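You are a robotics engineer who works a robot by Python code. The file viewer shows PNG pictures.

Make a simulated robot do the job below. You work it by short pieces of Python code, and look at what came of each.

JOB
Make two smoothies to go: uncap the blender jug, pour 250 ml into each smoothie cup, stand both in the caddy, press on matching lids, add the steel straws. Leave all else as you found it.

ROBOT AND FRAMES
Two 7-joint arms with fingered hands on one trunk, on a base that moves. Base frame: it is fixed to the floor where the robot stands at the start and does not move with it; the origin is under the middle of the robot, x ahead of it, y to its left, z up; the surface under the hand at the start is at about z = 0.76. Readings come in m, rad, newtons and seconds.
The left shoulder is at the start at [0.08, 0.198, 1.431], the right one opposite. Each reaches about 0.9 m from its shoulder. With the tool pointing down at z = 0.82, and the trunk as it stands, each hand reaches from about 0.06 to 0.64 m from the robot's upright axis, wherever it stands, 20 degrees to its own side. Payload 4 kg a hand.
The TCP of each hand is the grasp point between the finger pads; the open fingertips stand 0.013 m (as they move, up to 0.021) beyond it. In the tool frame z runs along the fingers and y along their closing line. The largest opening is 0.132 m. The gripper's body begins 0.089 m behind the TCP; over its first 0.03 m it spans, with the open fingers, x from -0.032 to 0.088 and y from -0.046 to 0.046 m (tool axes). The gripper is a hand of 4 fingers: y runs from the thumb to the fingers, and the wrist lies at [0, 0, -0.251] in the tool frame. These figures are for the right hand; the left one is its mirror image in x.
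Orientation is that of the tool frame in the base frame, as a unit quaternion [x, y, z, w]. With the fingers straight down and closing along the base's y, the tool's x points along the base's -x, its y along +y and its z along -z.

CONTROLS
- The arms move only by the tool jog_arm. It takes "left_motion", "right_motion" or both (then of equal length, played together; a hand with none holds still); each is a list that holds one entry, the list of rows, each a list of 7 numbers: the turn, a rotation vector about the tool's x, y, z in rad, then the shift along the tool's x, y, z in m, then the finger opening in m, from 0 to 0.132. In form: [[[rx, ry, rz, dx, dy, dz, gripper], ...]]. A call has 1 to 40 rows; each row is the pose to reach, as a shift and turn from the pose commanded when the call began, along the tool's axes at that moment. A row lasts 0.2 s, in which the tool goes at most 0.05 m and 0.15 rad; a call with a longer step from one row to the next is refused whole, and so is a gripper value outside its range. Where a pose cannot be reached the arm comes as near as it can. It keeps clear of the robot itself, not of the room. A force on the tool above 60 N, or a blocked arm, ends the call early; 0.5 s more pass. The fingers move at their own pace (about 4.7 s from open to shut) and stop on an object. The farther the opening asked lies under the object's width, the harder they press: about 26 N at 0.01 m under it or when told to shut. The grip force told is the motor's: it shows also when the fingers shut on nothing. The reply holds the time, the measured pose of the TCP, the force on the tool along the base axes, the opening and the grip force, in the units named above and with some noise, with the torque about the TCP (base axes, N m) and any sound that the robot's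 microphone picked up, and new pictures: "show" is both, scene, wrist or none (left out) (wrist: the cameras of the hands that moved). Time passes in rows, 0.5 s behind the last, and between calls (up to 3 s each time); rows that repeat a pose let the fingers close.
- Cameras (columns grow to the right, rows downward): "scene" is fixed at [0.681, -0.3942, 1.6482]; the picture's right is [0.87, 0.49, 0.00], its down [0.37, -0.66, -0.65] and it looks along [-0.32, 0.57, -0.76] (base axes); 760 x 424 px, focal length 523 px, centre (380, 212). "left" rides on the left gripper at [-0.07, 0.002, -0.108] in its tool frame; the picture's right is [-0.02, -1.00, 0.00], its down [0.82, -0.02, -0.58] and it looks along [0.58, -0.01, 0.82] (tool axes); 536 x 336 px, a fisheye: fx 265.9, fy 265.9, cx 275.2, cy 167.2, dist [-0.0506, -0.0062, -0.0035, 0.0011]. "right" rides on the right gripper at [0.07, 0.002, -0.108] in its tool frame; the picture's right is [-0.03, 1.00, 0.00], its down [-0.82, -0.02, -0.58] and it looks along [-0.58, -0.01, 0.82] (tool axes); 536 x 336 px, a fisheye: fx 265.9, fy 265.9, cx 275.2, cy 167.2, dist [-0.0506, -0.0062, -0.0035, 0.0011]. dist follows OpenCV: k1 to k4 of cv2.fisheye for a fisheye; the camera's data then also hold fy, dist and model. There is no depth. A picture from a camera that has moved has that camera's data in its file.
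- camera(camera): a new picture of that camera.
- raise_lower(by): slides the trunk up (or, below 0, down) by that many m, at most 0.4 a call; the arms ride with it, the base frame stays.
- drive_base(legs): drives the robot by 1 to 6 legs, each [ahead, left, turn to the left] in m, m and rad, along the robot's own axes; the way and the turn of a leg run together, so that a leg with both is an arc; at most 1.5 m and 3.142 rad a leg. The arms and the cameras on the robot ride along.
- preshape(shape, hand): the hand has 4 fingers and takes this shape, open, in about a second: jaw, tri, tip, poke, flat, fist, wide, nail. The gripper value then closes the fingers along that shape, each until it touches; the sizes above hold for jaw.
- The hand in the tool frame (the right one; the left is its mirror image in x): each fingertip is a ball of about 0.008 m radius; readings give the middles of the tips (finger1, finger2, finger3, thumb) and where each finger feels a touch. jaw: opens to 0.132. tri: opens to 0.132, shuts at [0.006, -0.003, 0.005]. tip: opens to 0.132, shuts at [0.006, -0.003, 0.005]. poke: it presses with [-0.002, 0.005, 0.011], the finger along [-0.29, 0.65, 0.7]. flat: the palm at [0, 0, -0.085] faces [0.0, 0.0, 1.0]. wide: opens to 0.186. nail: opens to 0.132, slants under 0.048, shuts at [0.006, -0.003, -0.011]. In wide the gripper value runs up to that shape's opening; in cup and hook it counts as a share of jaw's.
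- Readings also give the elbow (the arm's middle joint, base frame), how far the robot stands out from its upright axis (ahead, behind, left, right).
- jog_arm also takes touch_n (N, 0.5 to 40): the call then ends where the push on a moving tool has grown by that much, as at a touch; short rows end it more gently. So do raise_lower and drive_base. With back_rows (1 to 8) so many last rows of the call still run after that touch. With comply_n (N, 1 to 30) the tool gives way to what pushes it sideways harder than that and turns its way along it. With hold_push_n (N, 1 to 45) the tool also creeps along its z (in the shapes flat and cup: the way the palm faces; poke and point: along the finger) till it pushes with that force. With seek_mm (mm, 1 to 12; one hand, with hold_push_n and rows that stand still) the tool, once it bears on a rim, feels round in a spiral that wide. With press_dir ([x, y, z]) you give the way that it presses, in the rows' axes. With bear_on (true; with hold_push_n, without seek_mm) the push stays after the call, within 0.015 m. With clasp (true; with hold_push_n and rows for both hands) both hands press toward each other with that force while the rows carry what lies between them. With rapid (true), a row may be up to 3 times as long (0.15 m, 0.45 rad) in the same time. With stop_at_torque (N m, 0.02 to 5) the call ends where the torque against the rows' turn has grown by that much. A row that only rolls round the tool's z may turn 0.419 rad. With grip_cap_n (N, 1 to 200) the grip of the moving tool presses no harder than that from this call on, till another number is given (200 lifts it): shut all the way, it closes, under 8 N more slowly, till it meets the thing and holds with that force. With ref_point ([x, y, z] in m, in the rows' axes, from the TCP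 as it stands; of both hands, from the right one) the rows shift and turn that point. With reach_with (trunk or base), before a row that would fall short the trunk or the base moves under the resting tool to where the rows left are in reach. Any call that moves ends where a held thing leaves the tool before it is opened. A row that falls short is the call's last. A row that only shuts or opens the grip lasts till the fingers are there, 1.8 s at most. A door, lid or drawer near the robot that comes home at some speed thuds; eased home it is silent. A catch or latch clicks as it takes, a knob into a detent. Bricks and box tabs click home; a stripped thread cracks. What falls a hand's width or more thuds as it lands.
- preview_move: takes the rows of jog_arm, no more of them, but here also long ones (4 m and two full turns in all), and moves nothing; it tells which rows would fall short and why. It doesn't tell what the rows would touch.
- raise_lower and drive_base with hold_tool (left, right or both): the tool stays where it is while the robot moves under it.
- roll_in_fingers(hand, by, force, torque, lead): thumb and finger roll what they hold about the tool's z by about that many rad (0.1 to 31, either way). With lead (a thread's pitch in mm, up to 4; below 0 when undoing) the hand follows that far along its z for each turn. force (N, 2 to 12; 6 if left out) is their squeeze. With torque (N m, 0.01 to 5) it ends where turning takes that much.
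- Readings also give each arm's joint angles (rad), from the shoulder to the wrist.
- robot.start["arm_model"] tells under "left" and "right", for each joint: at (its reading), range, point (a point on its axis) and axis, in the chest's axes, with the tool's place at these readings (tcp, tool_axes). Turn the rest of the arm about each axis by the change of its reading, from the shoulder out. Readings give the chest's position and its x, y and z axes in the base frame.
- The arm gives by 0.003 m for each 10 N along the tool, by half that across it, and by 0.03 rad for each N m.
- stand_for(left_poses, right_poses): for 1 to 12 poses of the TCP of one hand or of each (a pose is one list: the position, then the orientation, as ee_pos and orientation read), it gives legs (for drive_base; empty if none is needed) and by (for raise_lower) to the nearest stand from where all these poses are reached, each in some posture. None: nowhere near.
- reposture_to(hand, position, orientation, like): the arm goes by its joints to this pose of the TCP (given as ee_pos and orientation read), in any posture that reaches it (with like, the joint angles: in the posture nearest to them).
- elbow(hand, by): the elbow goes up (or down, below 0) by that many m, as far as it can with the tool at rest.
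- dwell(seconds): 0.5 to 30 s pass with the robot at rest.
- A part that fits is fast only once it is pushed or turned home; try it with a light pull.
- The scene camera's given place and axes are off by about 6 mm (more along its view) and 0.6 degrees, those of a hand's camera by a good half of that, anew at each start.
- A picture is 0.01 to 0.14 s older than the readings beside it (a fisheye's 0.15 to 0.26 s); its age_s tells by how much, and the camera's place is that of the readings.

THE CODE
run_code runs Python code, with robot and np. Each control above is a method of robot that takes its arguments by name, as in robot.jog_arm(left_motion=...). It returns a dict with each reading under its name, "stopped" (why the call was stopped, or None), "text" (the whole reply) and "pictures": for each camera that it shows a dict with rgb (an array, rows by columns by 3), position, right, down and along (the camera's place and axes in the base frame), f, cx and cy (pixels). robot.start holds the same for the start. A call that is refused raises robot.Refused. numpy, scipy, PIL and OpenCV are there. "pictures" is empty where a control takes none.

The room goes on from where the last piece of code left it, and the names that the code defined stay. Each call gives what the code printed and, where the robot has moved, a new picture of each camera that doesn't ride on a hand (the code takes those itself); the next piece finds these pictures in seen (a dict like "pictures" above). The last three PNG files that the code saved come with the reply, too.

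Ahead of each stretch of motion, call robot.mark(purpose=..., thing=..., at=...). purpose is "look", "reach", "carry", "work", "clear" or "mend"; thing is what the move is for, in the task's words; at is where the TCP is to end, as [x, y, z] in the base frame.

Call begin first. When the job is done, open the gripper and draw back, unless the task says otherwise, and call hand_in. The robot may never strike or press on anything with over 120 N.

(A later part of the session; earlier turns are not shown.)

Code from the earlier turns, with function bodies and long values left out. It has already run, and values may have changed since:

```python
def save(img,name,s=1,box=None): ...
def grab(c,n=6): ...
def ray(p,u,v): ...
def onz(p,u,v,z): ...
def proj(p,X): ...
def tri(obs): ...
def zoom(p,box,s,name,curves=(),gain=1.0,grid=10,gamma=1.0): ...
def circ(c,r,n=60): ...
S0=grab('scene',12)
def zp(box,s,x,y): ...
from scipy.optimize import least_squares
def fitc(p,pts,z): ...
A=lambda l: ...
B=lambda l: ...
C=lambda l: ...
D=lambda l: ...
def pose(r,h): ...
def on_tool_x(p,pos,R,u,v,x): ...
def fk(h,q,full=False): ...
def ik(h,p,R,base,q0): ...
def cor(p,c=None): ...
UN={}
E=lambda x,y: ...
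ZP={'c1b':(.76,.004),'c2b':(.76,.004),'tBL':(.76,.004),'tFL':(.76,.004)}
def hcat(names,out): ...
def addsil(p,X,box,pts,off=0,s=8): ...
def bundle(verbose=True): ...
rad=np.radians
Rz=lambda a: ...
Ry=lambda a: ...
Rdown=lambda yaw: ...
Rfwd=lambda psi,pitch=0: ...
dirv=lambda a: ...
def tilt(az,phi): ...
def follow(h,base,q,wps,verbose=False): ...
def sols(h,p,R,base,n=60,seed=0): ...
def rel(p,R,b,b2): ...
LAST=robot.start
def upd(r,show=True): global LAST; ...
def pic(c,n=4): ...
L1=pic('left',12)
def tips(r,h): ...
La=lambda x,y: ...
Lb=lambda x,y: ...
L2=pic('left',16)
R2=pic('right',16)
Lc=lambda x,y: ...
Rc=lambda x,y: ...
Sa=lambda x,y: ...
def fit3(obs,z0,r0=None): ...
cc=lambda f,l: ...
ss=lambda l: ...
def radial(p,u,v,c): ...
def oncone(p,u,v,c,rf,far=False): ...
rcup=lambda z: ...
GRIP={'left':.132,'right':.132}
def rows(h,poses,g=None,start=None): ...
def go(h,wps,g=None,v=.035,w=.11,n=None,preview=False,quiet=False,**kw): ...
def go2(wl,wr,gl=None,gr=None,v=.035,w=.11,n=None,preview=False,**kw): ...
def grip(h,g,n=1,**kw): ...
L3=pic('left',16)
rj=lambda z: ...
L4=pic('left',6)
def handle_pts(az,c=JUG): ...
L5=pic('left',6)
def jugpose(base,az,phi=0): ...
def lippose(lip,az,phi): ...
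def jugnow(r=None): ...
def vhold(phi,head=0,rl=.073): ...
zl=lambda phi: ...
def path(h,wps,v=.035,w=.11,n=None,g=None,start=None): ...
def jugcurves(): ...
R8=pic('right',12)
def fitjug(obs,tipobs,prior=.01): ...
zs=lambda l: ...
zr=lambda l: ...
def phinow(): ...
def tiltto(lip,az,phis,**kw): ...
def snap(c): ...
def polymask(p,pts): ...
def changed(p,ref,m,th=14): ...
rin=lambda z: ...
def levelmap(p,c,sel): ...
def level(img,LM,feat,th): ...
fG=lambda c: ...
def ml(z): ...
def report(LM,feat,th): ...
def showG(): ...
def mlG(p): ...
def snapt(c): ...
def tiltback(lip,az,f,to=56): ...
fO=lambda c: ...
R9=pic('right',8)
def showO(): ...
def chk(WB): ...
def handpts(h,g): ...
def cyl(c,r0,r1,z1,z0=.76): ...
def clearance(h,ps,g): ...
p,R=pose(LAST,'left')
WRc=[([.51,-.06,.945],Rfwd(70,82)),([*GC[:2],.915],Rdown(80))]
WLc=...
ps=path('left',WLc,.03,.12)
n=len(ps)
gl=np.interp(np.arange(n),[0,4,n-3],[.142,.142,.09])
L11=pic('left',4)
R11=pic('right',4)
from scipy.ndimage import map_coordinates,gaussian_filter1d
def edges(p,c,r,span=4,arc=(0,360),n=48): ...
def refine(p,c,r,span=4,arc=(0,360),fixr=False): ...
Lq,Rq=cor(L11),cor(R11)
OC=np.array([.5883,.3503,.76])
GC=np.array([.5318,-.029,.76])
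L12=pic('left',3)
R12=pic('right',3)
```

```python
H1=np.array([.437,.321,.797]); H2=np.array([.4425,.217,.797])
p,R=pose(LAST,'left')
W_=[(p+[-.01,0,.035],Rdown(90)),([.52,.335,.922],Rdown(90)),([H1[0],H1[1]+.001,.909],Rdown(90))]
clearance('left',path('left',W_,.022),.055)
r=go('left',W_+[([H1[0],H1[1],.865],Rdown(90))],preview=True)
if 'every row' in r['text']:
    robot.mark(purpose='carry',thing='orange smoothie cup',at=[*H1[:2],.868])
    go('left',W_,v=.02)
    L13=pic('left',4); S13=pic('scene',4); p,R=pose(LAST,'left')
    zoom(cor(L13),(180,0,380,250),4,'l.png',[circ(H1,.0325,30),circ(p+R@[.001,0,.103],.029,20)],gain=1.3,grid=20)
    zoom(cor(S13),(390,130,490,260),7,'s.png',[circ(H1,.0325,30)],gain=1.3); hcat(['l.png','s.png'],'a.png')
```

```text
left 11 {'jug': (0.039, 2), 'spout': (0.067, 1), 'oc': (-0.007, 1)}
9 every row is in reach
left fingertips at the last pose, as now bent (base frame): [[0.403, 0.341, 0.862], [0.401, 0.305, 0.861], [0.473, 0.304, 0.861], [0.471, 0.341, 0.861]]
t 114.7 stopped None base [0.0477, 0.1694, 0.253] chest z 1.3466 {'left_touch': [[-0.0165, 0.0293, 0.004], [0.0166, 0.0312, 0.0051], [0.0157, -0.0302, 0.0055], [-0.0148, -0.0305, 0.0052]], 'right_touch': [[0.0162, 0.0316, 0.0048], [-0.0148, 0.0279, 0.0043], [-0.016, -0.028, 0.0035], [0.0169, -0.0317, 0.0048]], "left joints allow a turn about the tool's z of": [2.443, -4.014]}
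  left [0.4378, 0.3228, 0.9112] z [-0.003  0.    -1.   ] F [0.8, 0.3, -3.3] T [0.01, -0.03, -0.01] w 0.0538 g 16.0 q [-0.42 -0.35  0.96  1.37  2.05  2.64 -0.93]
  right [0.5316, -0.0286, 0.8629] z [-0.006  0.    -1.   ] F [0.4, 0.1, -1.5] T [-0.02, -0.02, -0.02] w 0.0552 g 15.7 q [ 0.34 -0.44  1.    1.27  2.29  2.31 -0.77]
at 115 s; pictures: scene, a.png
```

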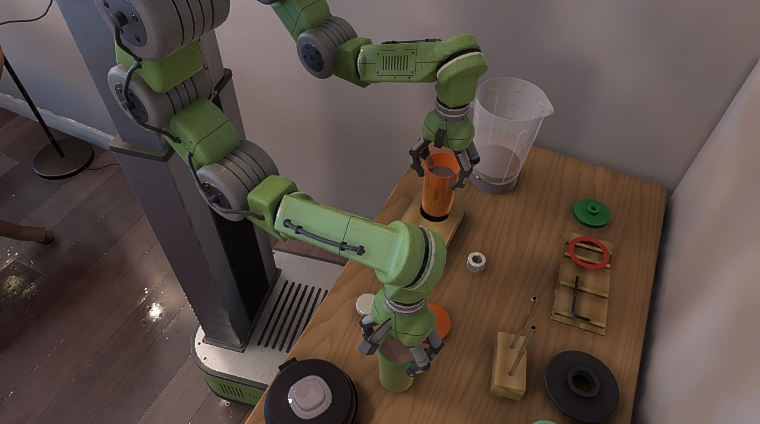

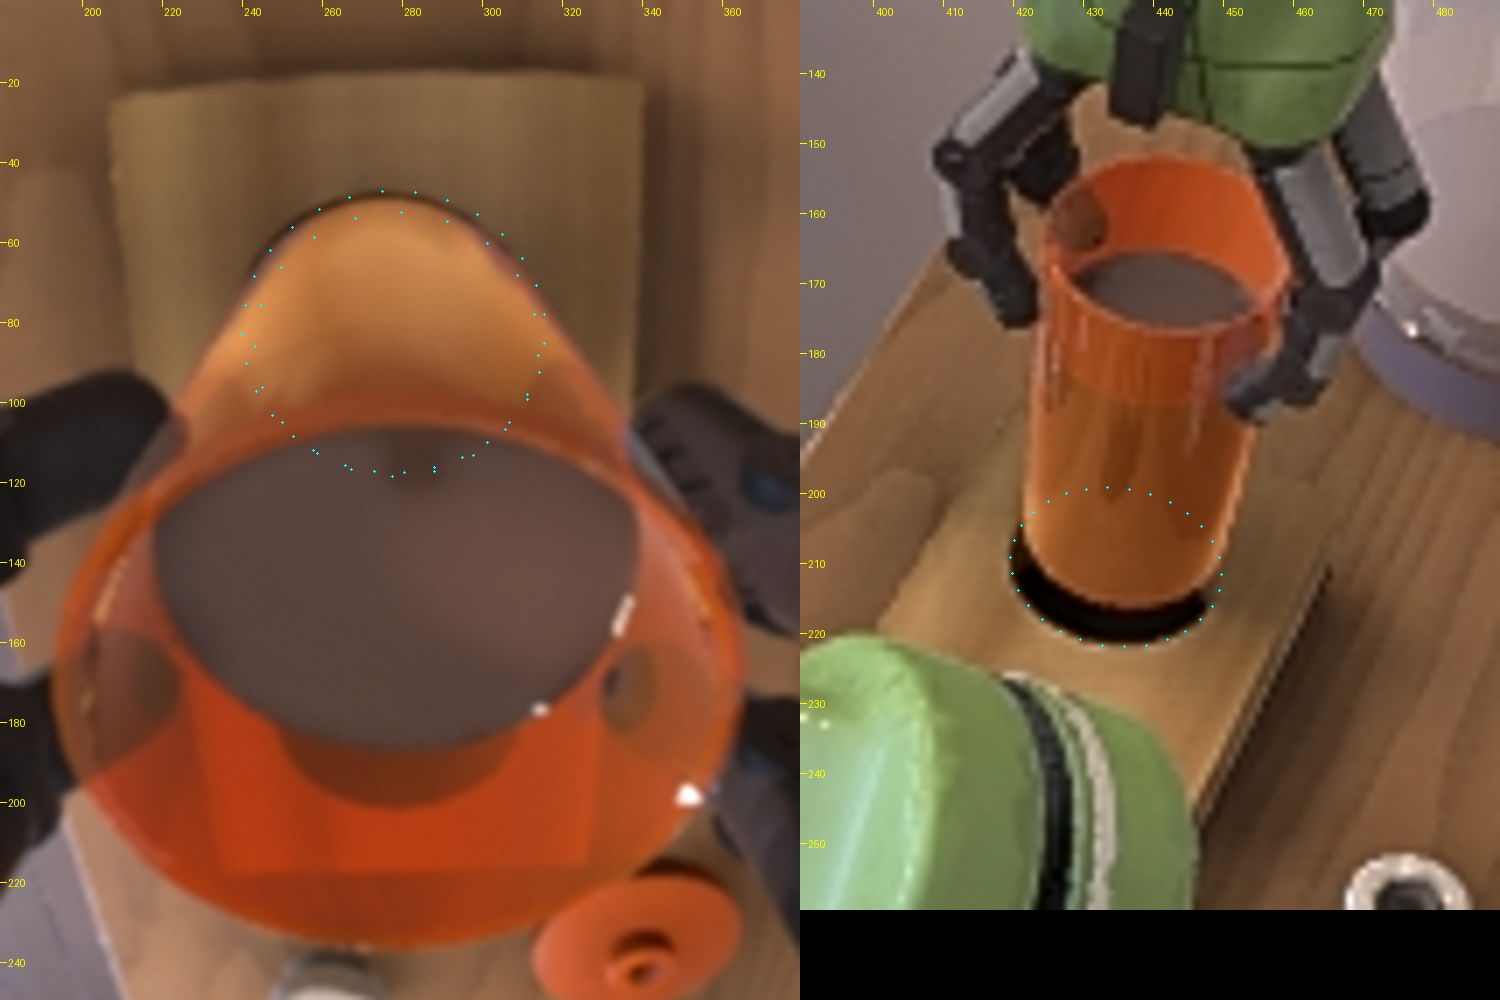

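```python
p,R=pose(LAST,'left')
go('left',[([p[0]-.0004,p[1]-.003,.902],R),([p[0]-.0004,p[1]-.003,.858],R)],v=.005,touch_n=4)
L14=pic('left',4); S14=pic('scene',4); p,R=pose(LAST,'left')
zoom(cor(L14),(180,0,380,250),4,'l.png',[circ(H1,.0325,30)],gain=1.3,grid=20)
zoom(cor(S14),(390,130,490,260),7,'s.png',[circ(H1,.0325,30)],gain=1.3); hcat(['l.png','s.png'],'a.png')
```

```text
t 117.4 stopped stopped in row 11 (left hand): the force on the tool changed by as much as was asked; the commanded pose now lies on the row's line, as far along as the tool got base [0.0477, 0.1694, 0.253] chest z 1.3465 {'left_touch': [[-0.0162, 0.0292, 0.0038], [0.0174, 0.0313, 0.0053], [0.0158, -0.0309, 0.0043], [-0.0154, -0.0298, 0.0052]], 'right_touch': [[0.0155, 0.0318, 0.0046], [-0.0146, 0.0295, 0.0051], [-0.015, -0.028, 0.0035], [0.017, -0.0317, 0.0048]], "left joints allow a turn about the tool's z of": [2.443, -4.014], 'stopped in row 11 (left hand)': "the force on the tool changed by as much as was asked; the commanded pose now lies on the row's line, as far along as the tool got"}
  left [0.4375, 0.32, 0.8733] z [-0.004 -0.001 -1.   ] F [-0.3, 0.1, -1.8] T [0.01, 0.03, 0.01] w 0.0537 g 16.6 q [-0.43 -0.29  0.79  1.42  2.17  2.48 -0.8 ]
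  right [0.5315, -0.0285, 0.8627] z [-0.006  0.    -1.   ] F [-0.6, -0.3, -0.6] T [0.01, 0.05, 0.01] w 0.0552 g 16.1 q [ 0.34 -0.44  1.    1.26  2.29  2.31 -0.77]
at 117 s; pictures: scene, a.png
```

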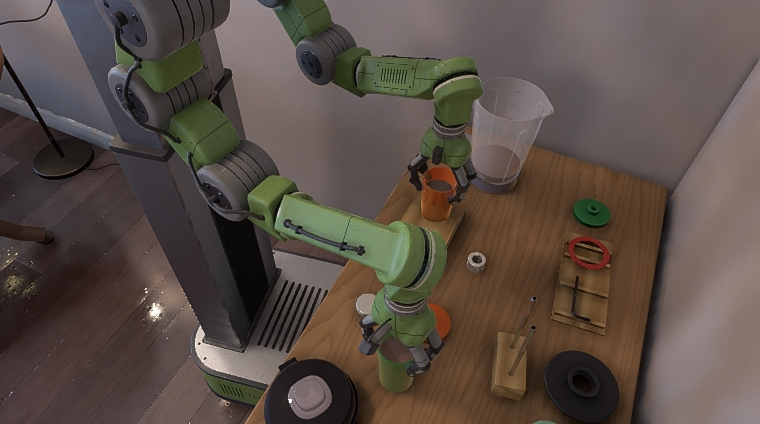

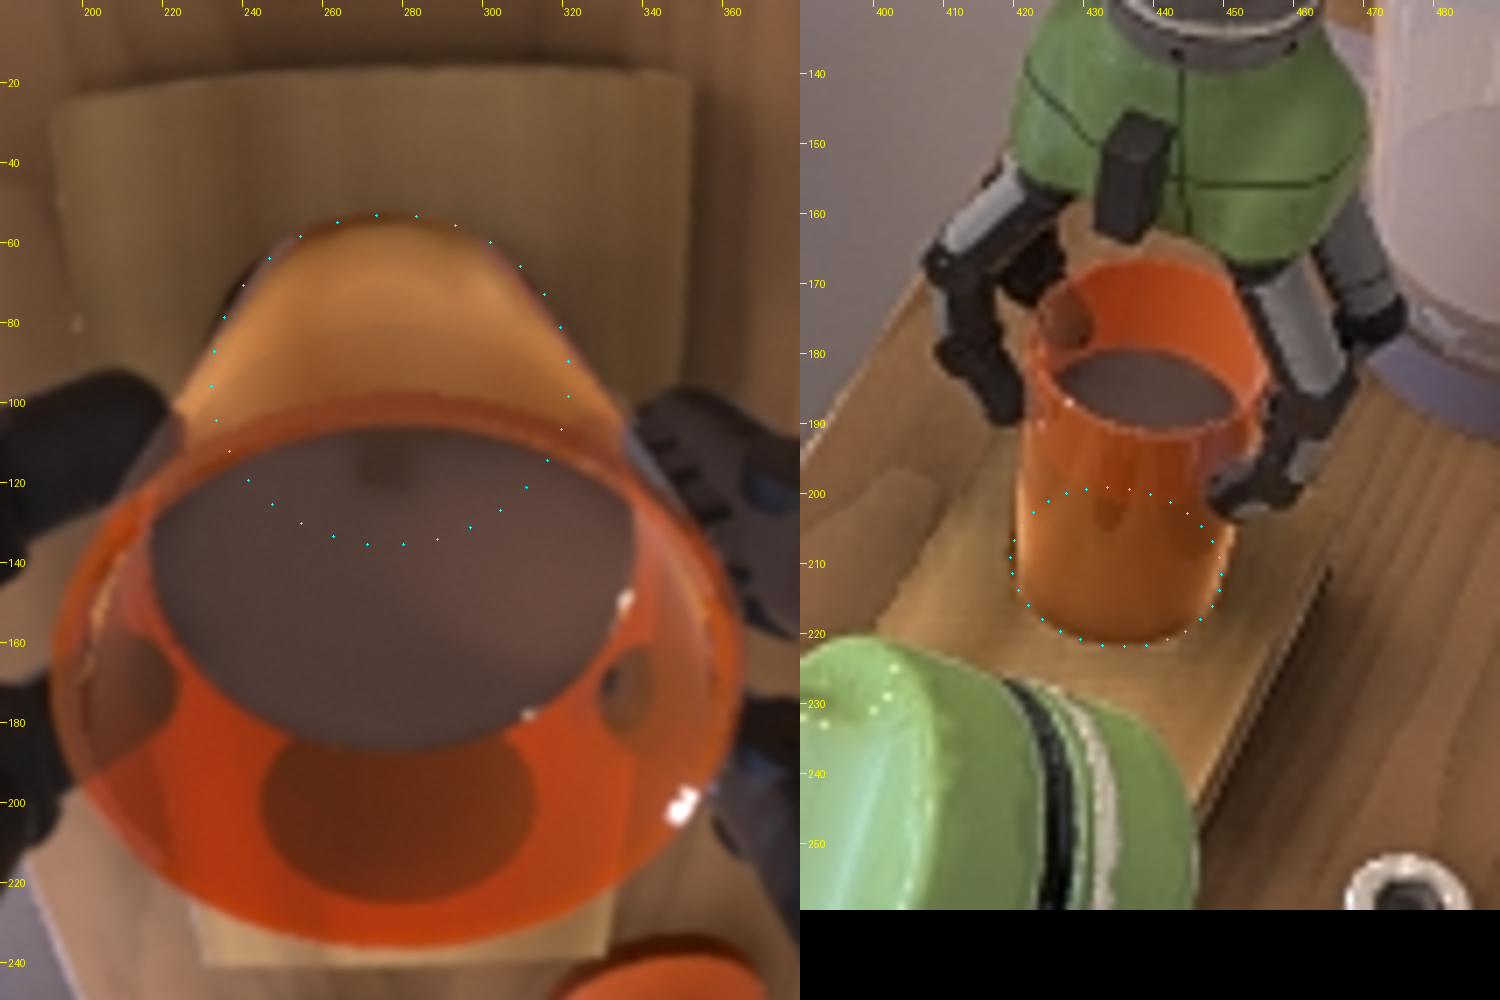

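```python
print('floor',oncone(cor(L3),347,261,np.array([.4384,.3204]),lambda z:np.where(z<.80,.0325,0),far=True), oncone(cor(S0),*B([(440,226)])[0],H1,lambda z:np.where(z<.80,.0325,0),far=True))
robot.mark(purpose='clear',thing='orange smoothie cup',at=[.59,.36,.94])
GRIP['left']=.076
upd(robot.jog_arm(left_motion=[[[0,0,0,0,0,.0015,.05],[0,0,0,0,0,.0015,.076]]]))
p,R=pose(LAST,'left'); pr2,Rr2=pose(LAST,'right')
L15=pic('left',4)
Wl=[(p+[0,0,.045],Rdown(90)),([.49,.335,.935],Rdown(90)),([.59,.36,.935],Rdown(90))]
Wr=[(pr2+[-.003,.012,.035],Rdown(80)),([.49,.08,.92],Rdown(85)),([H2[0]+.0005,H2[1]+.003,.91],Rdown(90))]
n=len(path('right',Wr,.02)); gl=np.interp(np.arange(n),[0,6,n-1],[.076,.076,.04])
clearance('left',path('left',Wl,n=n),gl)
print(min(np.linalg.norm(a[0]-b[0]) for a,b in zip(path('left',Wl,n=n),path('right',Wr,n=n))))
r=go2(Wl,Wr,gl=gl,n=n,preview=True)
if 'every row' in r['text']:
    robot.mark(purpose='carry',thing='green smoothie cup',at=[*H2[:2],.87])
    go2(Wl,Wr,gl=gl,n=n)
    R13=pic('right',4); S13=pic('scene',4); p,R=pose(LAST,'right')
    zoom(cor(R13),(180,0,380,290),4,'l.png',[circ(H2,.0325,30),circ(p+R@[.004,0,.103],.029,20)],gain=1.3,grid=20)
    zoom(cor(S13),(370,130,490,290),7,'s.png',[circ(H2,.0325,30)],gain=1.3); hcat(['l.png','s.png'],'a.png')
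```

```text
floor [0.465  0.3391 0.7694] [0.4219 0.3497 0.7704]
t 120.0 stopped None base [0.0477, 0.1694, 0.253] chest z 1.3466 {'right_touch': [[0.0159, 0.0322, 0.0047], [-0.0146, 0.0282, 0.0059], [-0.0158, -0.0272, 0.0036], [0.0168, -0.0324, 0.0049]], "left joints allow a turn about the tool's z of": [2.443, -4.014]}
  left [0.4372, 0.3203, 0.8706] z [-0.004 -0.001 -1.   ] F [-0.3, 0.9, 0.0] T [0.01, 0.04, 0.03] w 0.0747 g 0.0 q [-0.43 -0.28  0.78  1.42  2.18  2.47 -0.78]
  right [0.5312, -0.0286, 0.8627] z [-0.006  0.    -1.   ] F [0.3, -0.2, -0.2] T [0.02, 0.04, -0.01] w 0.0552 g 16.0 q [ 0.34 -0.44  1.    1.26  2.29  2.31 -0.77]
left 17 {'jug': (0.047, 10), 'spout': (0.075, 16), 'oc': (0.028, 13)}
0.20221971475340847
17 every row is in reach
left fingertips at the last pose, as now bent (base frame): [[0.544, 0.378, 0.931], [0.544, 0.342, 0.931], [0.636, 0.342, 0.931], [0.636, 0.379, 0.931]]
right fingertips at the last pose, as now bent (base frame): [[0.407, 0.201, 0.904], [0.411, 0.237, 0.904], [0.476, 0.238, 0.905], [0.48, 0.201, 0.904]]
t 124.7 stopped None base [0.0477, 0.1694, 0.253] chest z 1.3503 {'right_touch': [[0.0163, 0.0314, 0.0042], [-0.0143, 0.0291, 0.0047], [-0.0158, -0.0282, 0.004], [0.0158, -0.0313, 0.0054]], "left joints allow a turn about the tool's z of": [2.269, -4.014], "right joints allow a turn about the tool's z of": [3.491, -2.967]}
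  left [0.5898, 0.361, 0.9357] z [ 0.003  0.    -1.   ] F [0.6, 0.0, -0.4] T [0.0, -0.03, 0.0] w 0.0397 g 0.0 q [-0.3   0.29  0.69  0.91  2.21  2.42 -0.88]
  right [0.4446, 0.2182, 0.9095] z [ 0.007 -0.001 -1.   ] F [-0.3, 0.2, -3.5] T [0.03, 0.01, -0.02] w 0.0551 g 16.1 q [-0.44 -0.45  1.    1.43  2.08  2.59 -0.36]
at 125 s; pictures: scene, a.png
```

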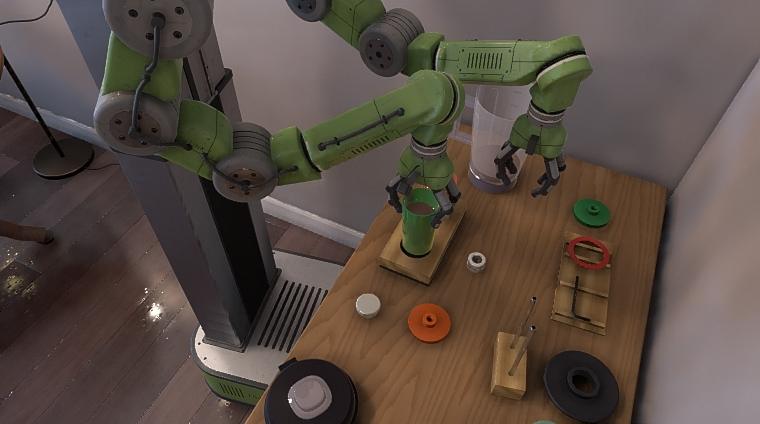

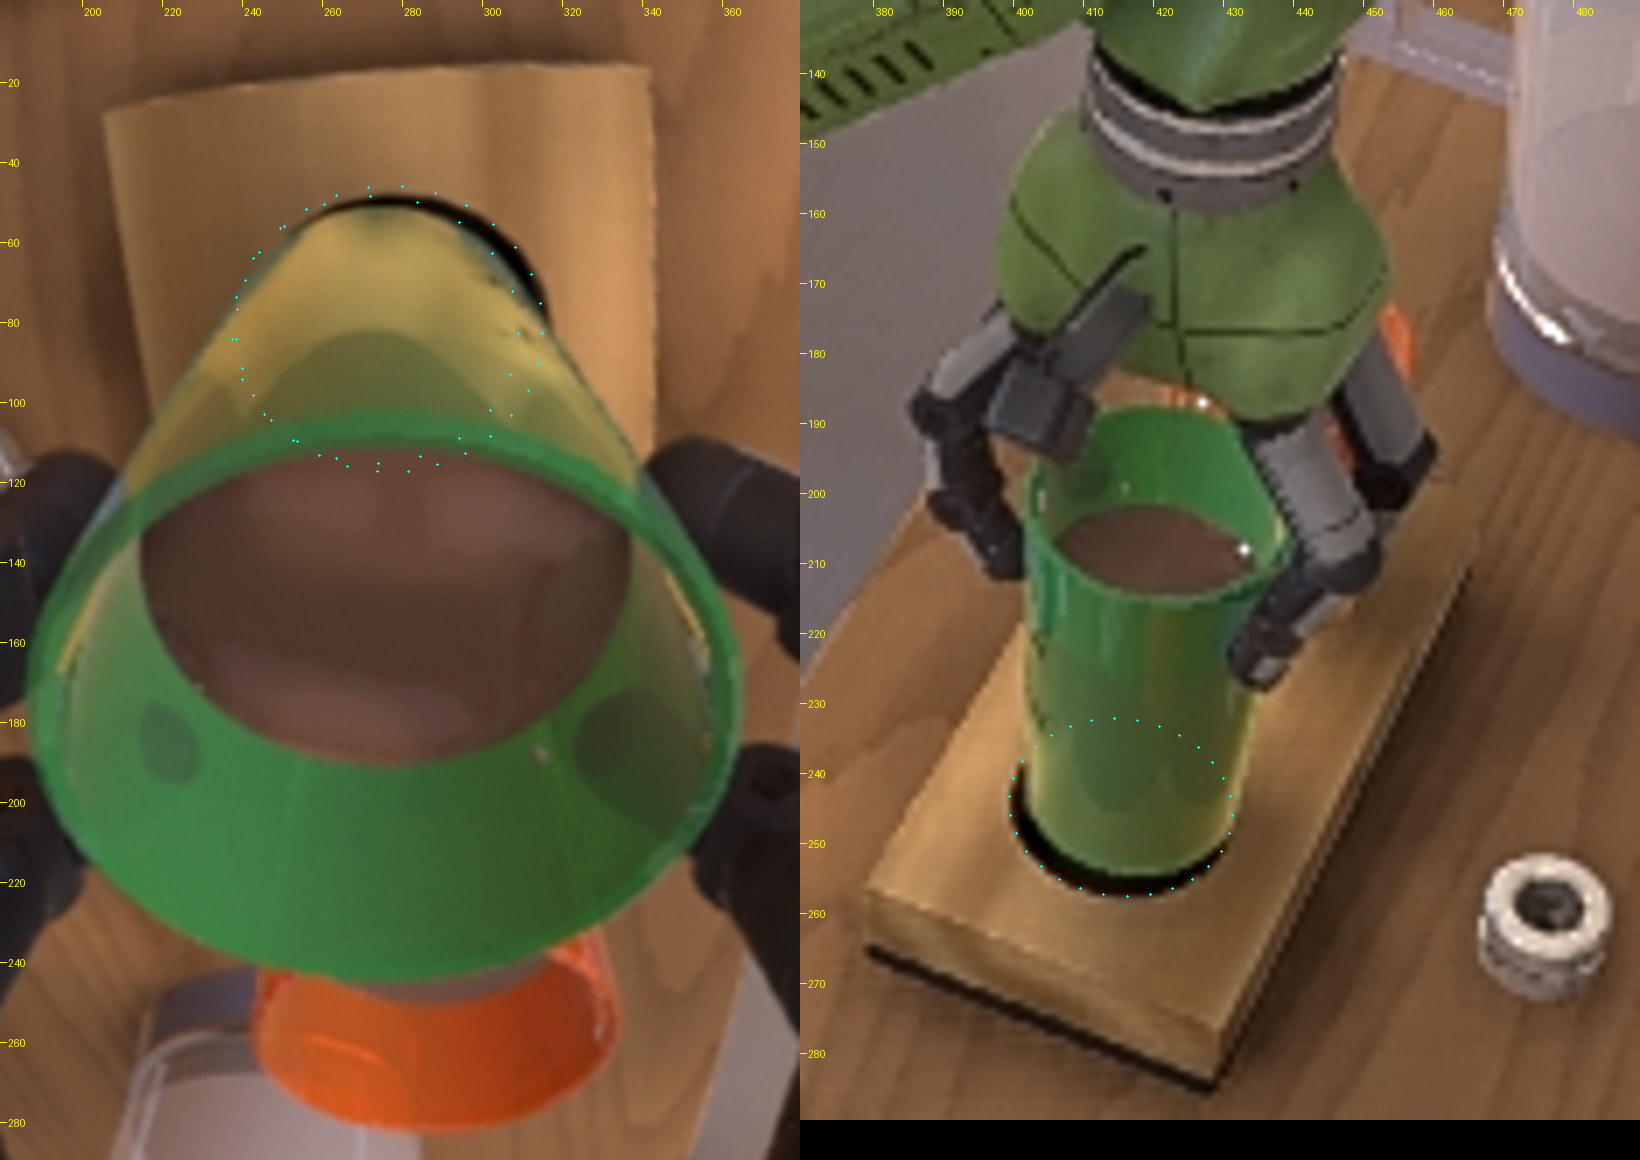

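```python
p,R=pose(LAST,'right')
go('right',[([p[0]-.003,p[1]+.0015,.903],R),([p[0]-.003,p[1]+.0015,.862],R)],v=.005,touch_n=4)
R14=pic('right',4); S14=pic('scene',4); p,R=pose(LAST,'right')
zoom(cor(R14),(180,0,380,290),4,'l.png',[circ(H2,.0325,30)],gain=1.3,grid=20)
zoom(cor(S14),(370,130,490,290),7,'s.png',[circ(H2,.0325,30)],gain=1.3); hcat(['l.png','s.png'],'a.png')
```

```text
t 127.3 stopped stopped in row 11 (right hand): the force on the tool changed by as much as was asked; the commanded pose now lies on the row's line, as far along as the tool got base [0.0477, 0.1694, 0.253] chest z 1.3502 {'right_touch': [[0.0164, 0.0322, 0.0038], [-0.0151, 0.0293, 0.0053], [-0.0157, -0.0276, 0.0037], [0.0159, -0.0323, 0.0051]], "right joints allow a turn about the tool's z of": [3.491, -2.967], 'stopped in row 11 (right hand)': "the force on the tool changed by as much as was asked; the commanded pose now lies on the row's line, as far along as the tool got"}
  left [0.5901, 0.3611, 0.9356] z [ 0.003  0.    -1.   ] F [0.9, 0.9, -0.1] T [-0.01, 0.01, 0.02] w 0.0397 g 0.1 q [-0.3   0.29  0.69  0.91  2.21  2.42 -0.88]
  right [0.4404, 0.221, 0.8731] z [ 0.008 -0.    -1.   ] F [2.4, -1.4, -1.9] T [0.04, -0.09, 0.04] w 0.0553 g 15.5 q [-0.45 -0.4   0.84  1.47  2.2   2.44 -0.23]
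at 127 s; pictures: scene, a.png
```

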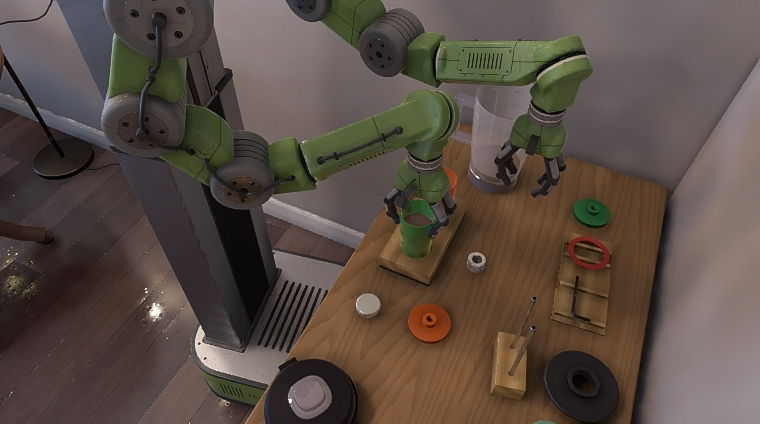

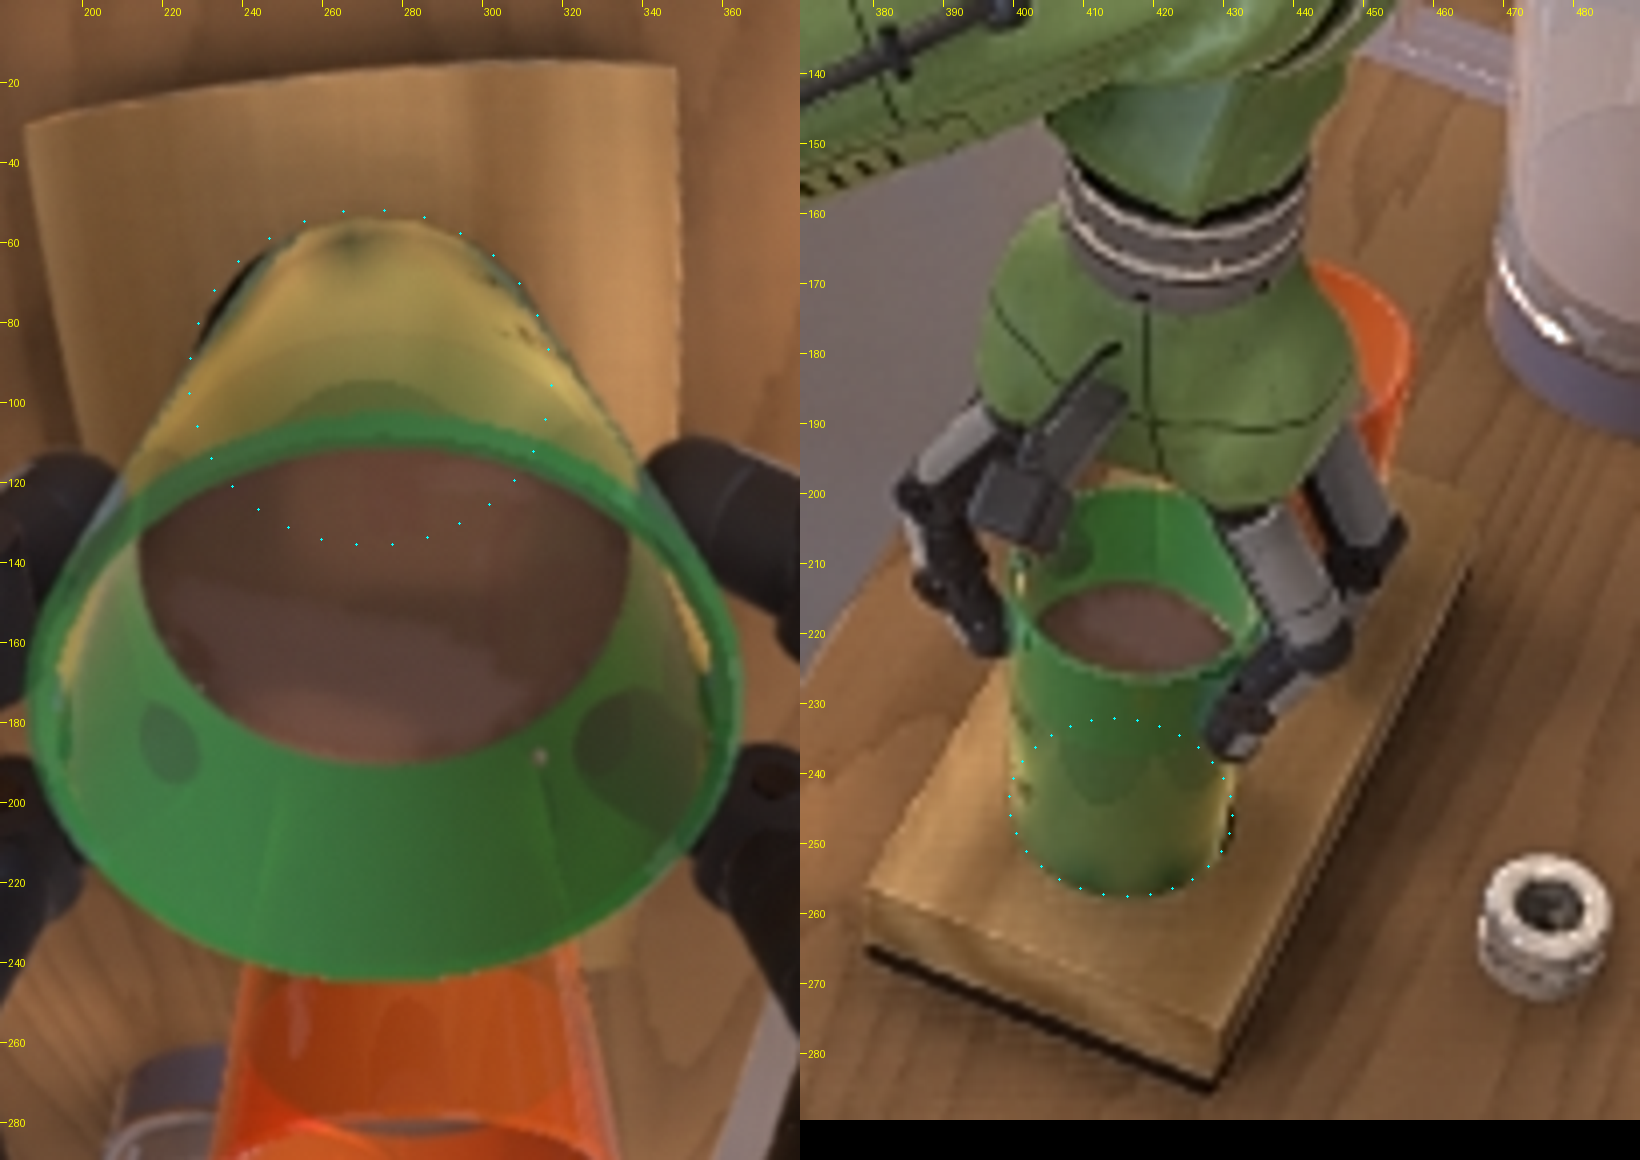

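```python
p,R=pose(LAST,'right')
robot.mark(purpose='clear',thing='green smoothie cup',at=(p+[0,0,.06]).tolist())
q=p+[.001,-.0007,-.0015]
upd(robot.jog_arm(right_motion=rows('right',[(q,R),(q,R)]+[(q+[0,-.002,z],R) for z in [.008,.024,.042,.056,.062]],[.05]+[.078]*6))); GRIP['right']=.078
R15=pic('right',4)
robot.mark(purpose='reach',thing='green lid',at=[.735,.516,.785])
b=LAST['robot x, y, heading']; d=np.array([.105,.20])-b[:2]; dth=0-b[2]; a=b[2]+dth/2
leg=[d[0]*np.cos(a)+d[1]*np.sin(a),-d[0]*np.sin(a)+d[1]*np.cos(a),dth]; print(leg)
upd(robot.drive_base(legs=[leg],hold_tool='left'))
L16=pic('left',4); R16=pic('right',4)
zoom(cor(L16),(0,0,536,336),2,'l.png',gain=1.3,grid=20); zoom(cor(R16),(0,0,536,336),2,'r.png',gain=1.3,grid=20)
```

```text
t 130.0 stopped None base [0.0477, 0.1694, 0.253] chest z 1.3531 {"right joints allow a turn about the tool's z of": [3.491, -2.793]}
  left [0.5895, 0.361, 0.9356] z [ 0.003  0.    -1.   ] F [-0.4, 0.1, 0.9] T [0.02, -0.04, -0.01] w 0.0396 g 0.1 q [-0.3   0.31  0.64  0.94  2.21  2.43 -0.89]
  right [0.4415, 0.2175, 0.9339] z [ 0.007 -0.001 -1.   ] F [-0.2, 0.3, -0.2] T [-0.01, 0.0, 0.04] w 0.0762 g 0.1 q [-0.44 -0.52  1.14  1.37  2.04  2.64 -0.4 ]
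[np.float64(0.06070273098890309), np.float64(0.023126358349054132), -0.253]
t 132.6 stopped None base [0.1084, 0.2044, 0.003] chest z 1.3527 {}
  left [0.5896, 0.3608, 0.9353] z [ 0.     0.003 -1.   ] F [-0.5, 0.5, 0.6] T [-0.01, -0.01, 0.03] w 0.0396 g 0.1 q [-0.1  -0.2   0.98  1.22  2.02  2.66 -1.02]
  right [0.4957, 0.1493, 0.9338] z [ 0.005 -0.004 -1.   ] F [-0.8, 0.3, -0.1] T [0.04, 0.02, -0.04] w 0.0762 g 0.1 q [-0.44 -0.52  1.14  1.37  2.04  2.64 -0.4 ]
at 133 s; pictures: scene, l.png, r.png
```

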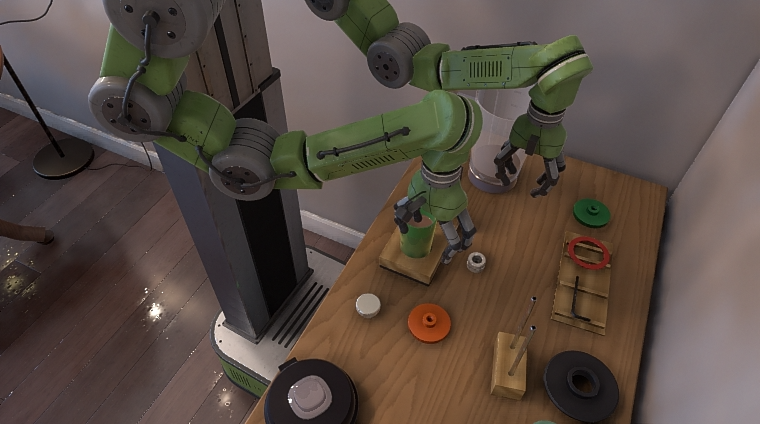

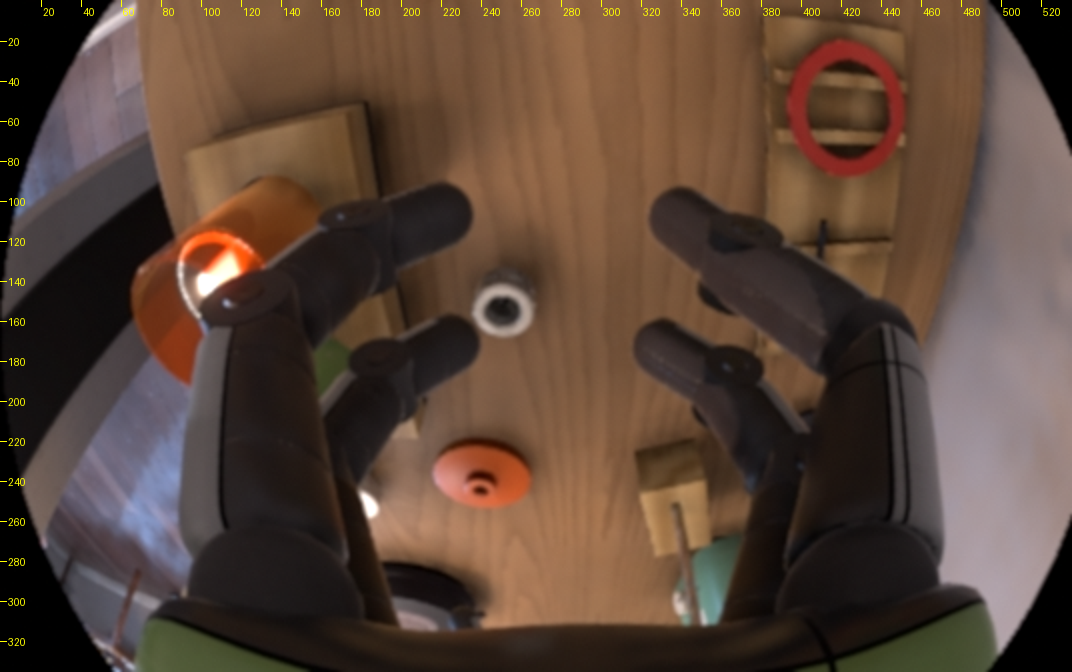

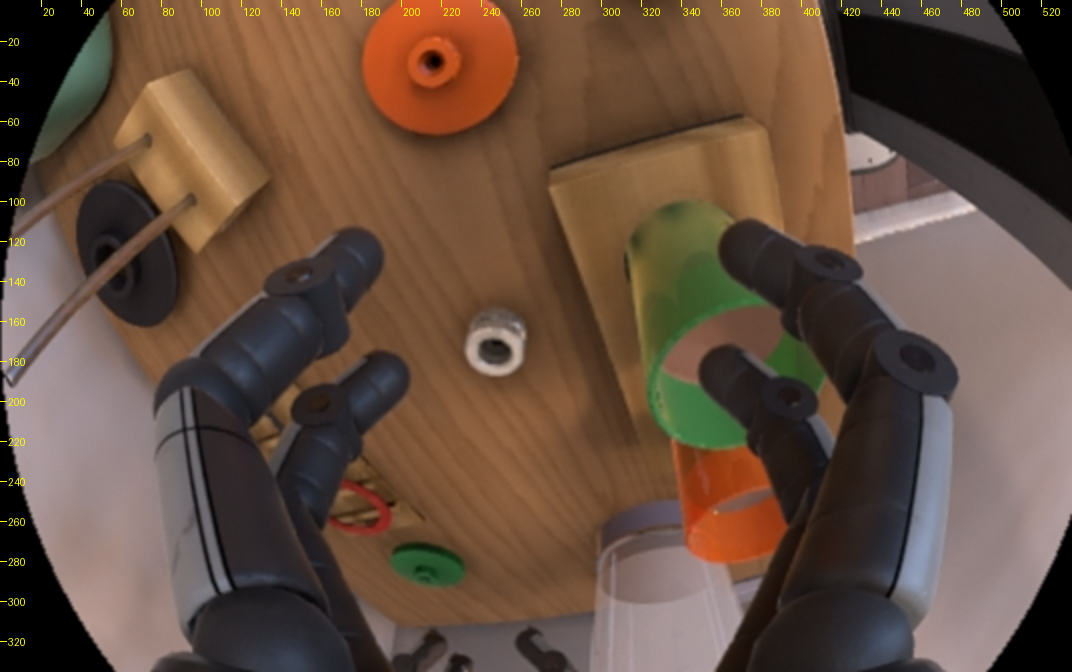

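```python
OL=np.array([.5378,.088]); GL=np.array([.7355,.516])
def around(p,X,half,s,name,curves=(),gain=1.3):
    u,v=np.round(proj(p,X)).astype(int); zoom(p,(u-half,v-half,u+half,v+half),s,name,curves,gain=gain)
lc=lambda c:[circ([*c,.772],.040,24),circ([*c,.782],.0125,12)]
around(cor(R8),[*OL,.775],35,8,'a1.png',lc(OL)); around(cor(L11),[*OL,.775],35,8,'a2.png',lc(OL)); around(cor(R16),[*OL,.775],47,6,'a3.png',lc(OL)); hcat(['a1.png','a2.png','a3.png'],'a.png')
around(cor(L5),[*GL,.775],35,8,'a1.png',lc(GL),2.2); around(cor(L3),[*GL,.775],28,10,'a2.png',lc(GL),2.2); around(cor(R9),[*GL,.775],20,14,'a3.png',lc(GL),2.2); hcat(['a1.png','a2.png','a3.png'],'b.png')
```

```text
at 133 s; pictures: a.png, b.png
```

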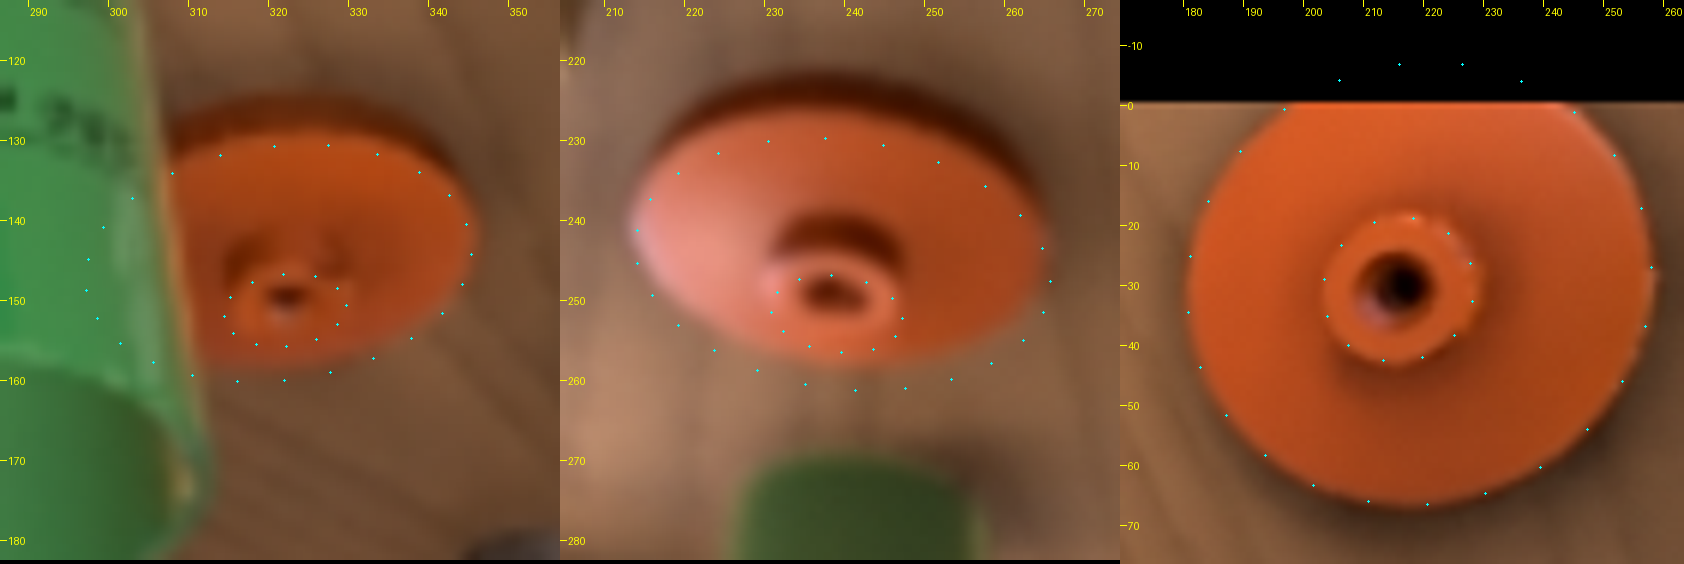

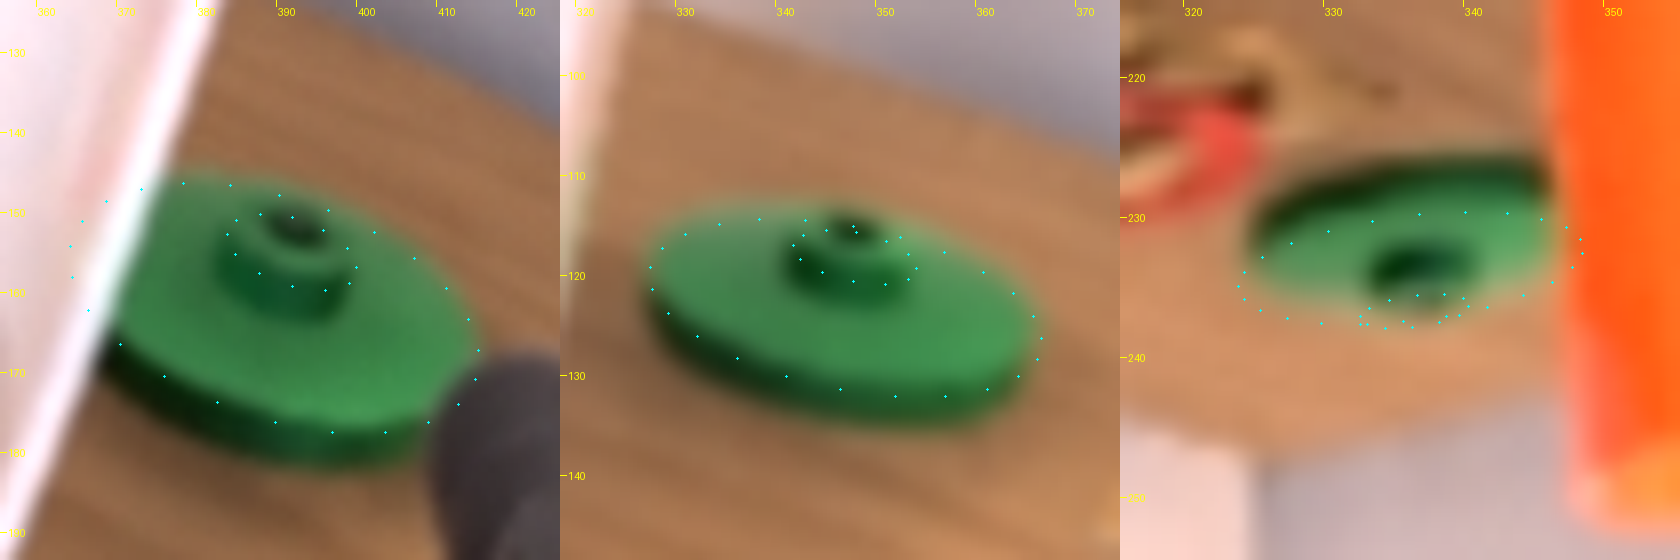

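```python
def ctr(p,c,r,span=4):
    q=cor(p); o=refine(q,c,r,span); return (p,*proj(q,o[:3]))
UN['olidc']=[ctr(p_,[*OL,.770],.040,sp) for p_,sp in [(S0,2),(L1,3),(R2,3)]]
UN['olid']+= [(L11,238.6,249.0),(R8,322.3,150.2),(R16,215.4,30.7),(R11,292.3,183.6),(L16,239.7,244.2)]
UN['glid']=[UN['glid'][0],UN['glid'][2],(L5,392.3,152.0),(L3,347.6,115.6)]
UN['nut']+=[(L16,250.8,153.6),(R16,246.9,173.8),(R11,292.6,262.3),(R9,352.4,191.3)]
UN['c2t']+=[(R16,273.8,92.5),(R11,331,229.5),(L11,206,221.5)]
UN['H1']=[ctr(p_,H1,.0325) for p_ in [S0,R2,R11,L3]]
UN['H2']=[ctr(p_,H2,.0325) for p_ in [S0,L1,R2,R11]]
UN['OC']=[ctr(p_,[.5895,.348,.886],.0355) for p_ in [S0,L1,L2,L11]]
UN['GC']=[ctr(p_,[.532,-.031,.886],.0358) for p_ in [S0,R2,R8,R11]]
for k in ['c4t','h1','h2']: UN.pop(k)
ZP['olidc']=(.770,.003)
PT=bundle()
Wl=[([.69,.43,.91],Rdown(90)),([.733,.51,.85],Rdown(90)),([*GL,.805],Rdown(90))]
Wr=[([.53,.10,.87],Rdown(85)),([*OL,.805],Rdown(90))]
go2(Wl+[([*GL,.77],Rdown(90))],Wr+[([*OL,.77],Rdown(90))],preview=True)
```

```text
{'scene': array([ 0.0014,  0.0144, -0.0135,  0.0008, -0.0044,  0.0058]), 'left': array([-0.0001,  0.0004,  0.0018, -0.0022,  0.0025,  0.0042]), 'right': array([ 0.005 ,  0.0021, -0.0042, -0.0009, -0.0018,  0.004 ])} cost 56.32168178350483
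c1b [0.3906 0.1571 0.7608] [(-0.3, 0.2), (0.1, -0.3), (-0.4, -0.8), (-0.1, 0.2)]
c2b [0.5007 0.1651 0.7609] [(-0.0, 0.0), (0.1, -0.3), (-0.0, 0.2)]
c2t [0.5004 0.1641 0.7953] [(-0.2, 0.4), (-0.4, -0.3), (-0.9, -0.3), (0.2, 0.2), (0.9, 1.0), (-1.9, -1.3), (-0.3, 1.6)]
c1t [0.3914 0.1538 0.7981] [(-0.3, -0.0), (0.0, 0.4), (-0.2, -0.2)]
white [0.4217 0.059  0.7811] [(-0.2, 0.1), (0.1, -0.3), (-0.3, -0.9), (-0.1, -0.2)]
nut [0.5616 0.2592 0.7785] [(0.1, 0.7), (-0.3, -0.5), (0.1, 0.7), (0.5, 0.3), (1.1, 0.4), (-0.0, 1.7), (-0.1, 0.1)]
glid [0.734  0.5162 0.7857] [(0.2, -0.5), (0.1, -0.1), (-0.0, 0.4), (0.4, 0.5)]
tBL [0.8725 0.701  0.757 ] [(-0.0, -0.0), (0.4, -0.3), (0.4, -0.7)]
tFL [0.2967 0.6522 0.7618] [(0.2, 0.2), (-0.0, 0.4)]
olid [0.5367 0.0889 0.7796] [(0.4, -0.1), (-0.3, -0.8), (0.2, -0.5), (0.2, 0.9), (0.2, 0.5), (1.8, 0.5), (-0.7, -3.8), (0.2, 0.4)]
s1top [0.6898 0.0989 0.9626] [(-0.0, 0.1), (0.0, -0.1), (0.2, 0.1)]
s2top [0.7045 0.051  0.9625] [(0.0, -0.0), (-0.1, -0.1), (-0.1, -0.1)]
s1bot [0.6906 0.098  0.8037] [(-0.0, 0.0), (-0.0, -0.0)]
s2bot [0.7047 0.0501 0.8042] [(-0.0, 0.0), (-0.1, -0.1)]
c3t [0.4859 0.3816 0.7992] [(0.1, 0.1), (-0.0, 0.6), (0.4, 0.4)]
h3 [0.4157 0.4611 0.8393] [(-0.1, 0.1), (-0.0, -0.2)]
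tab1 [0.4338 0.4969 0.994 ] [(-0.0, 0.0), (-0.0, -0.0)]
tab2 [0.4456 0.4668 0.9931] [(0.2, -0.3), (0.2, 0.5)]
knob [0.5222 0.5148 1.041 ] [(-0.0, 0.0), (-0.0, -0.0)]
olidc [0.5369 0.0887 0.7687] [(-0.1, -0.1), (-0.2, -0.3), (-0.2, -0.0)]
H1 [0.4359 0.3199 0.7995] [(-0.1, -0.3), (-0.3, 0.8), (-0.1, -0.4), (-0.0, 0.2)]
H2 [0.4418 0.2177 0.7978] [(-0.1, -0.4), (0.0, -0.8), (-0.1, 0.3), (0.2, -1.5)]
OC [0.5888 0.3489 0.8865] [(-0.2, -0.2), (0.5, -1.0), (-0.4, 0.8), (0.2, -0.0)]
GC [ 0.5315 -0.0301  0.8838] [(0.3, -1.0), (1.2, -0.3), (-0.1, 1.5), (-0.3, -3.7)]
known [(-0.0, 0.5), (-0.0, 0.4), (0.8, -0.2), (0.2, -0.2), (-0.3, 0.7), (0.1, -0.0), (0.2, 0.2), (-0.2, 0.2), (-0.2, -0.1)]
sil mm [ 0.2  0.6  0.5  0.4 -0.2 -0.2 -0.3 -0.3 -0.6  0.3 -0.5 -0.4 -0.3 -0.4 -0.3 -0.4 -0.   0.5  0.7  0.2  0.4  0.5  0.3  0.2  0.7  0.8  0.6  0.4  0.5
  0.7  0.5  0.4 -0.8 -0.7 -0.3 -0.1]
12 left hand would fall short: row 12 (row 12: the arm is stretched; short by 0.006 m and 0.0 rad; the last pose is in reach with the trunk moved by -0.15 m; with reach_with the robot looks for a place from which the rows are in reach)
left fingertips at the last pose, as now bent (base frame): [[0.707, 0.533, 0.766], [0.707, 0.497, 0.766], [0.763, 0.497, 0.766], [0.763, 0.534, 0.766]]
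right fingertips at the last pose, as now bent (base frame): [[0.491, 0.07, 0.765], [0.491, 0.106, 0.765], [0.585, 0.106, 0.765], [0.585, 0.07, 0.765]]
at 133 s; pictures: scene
```

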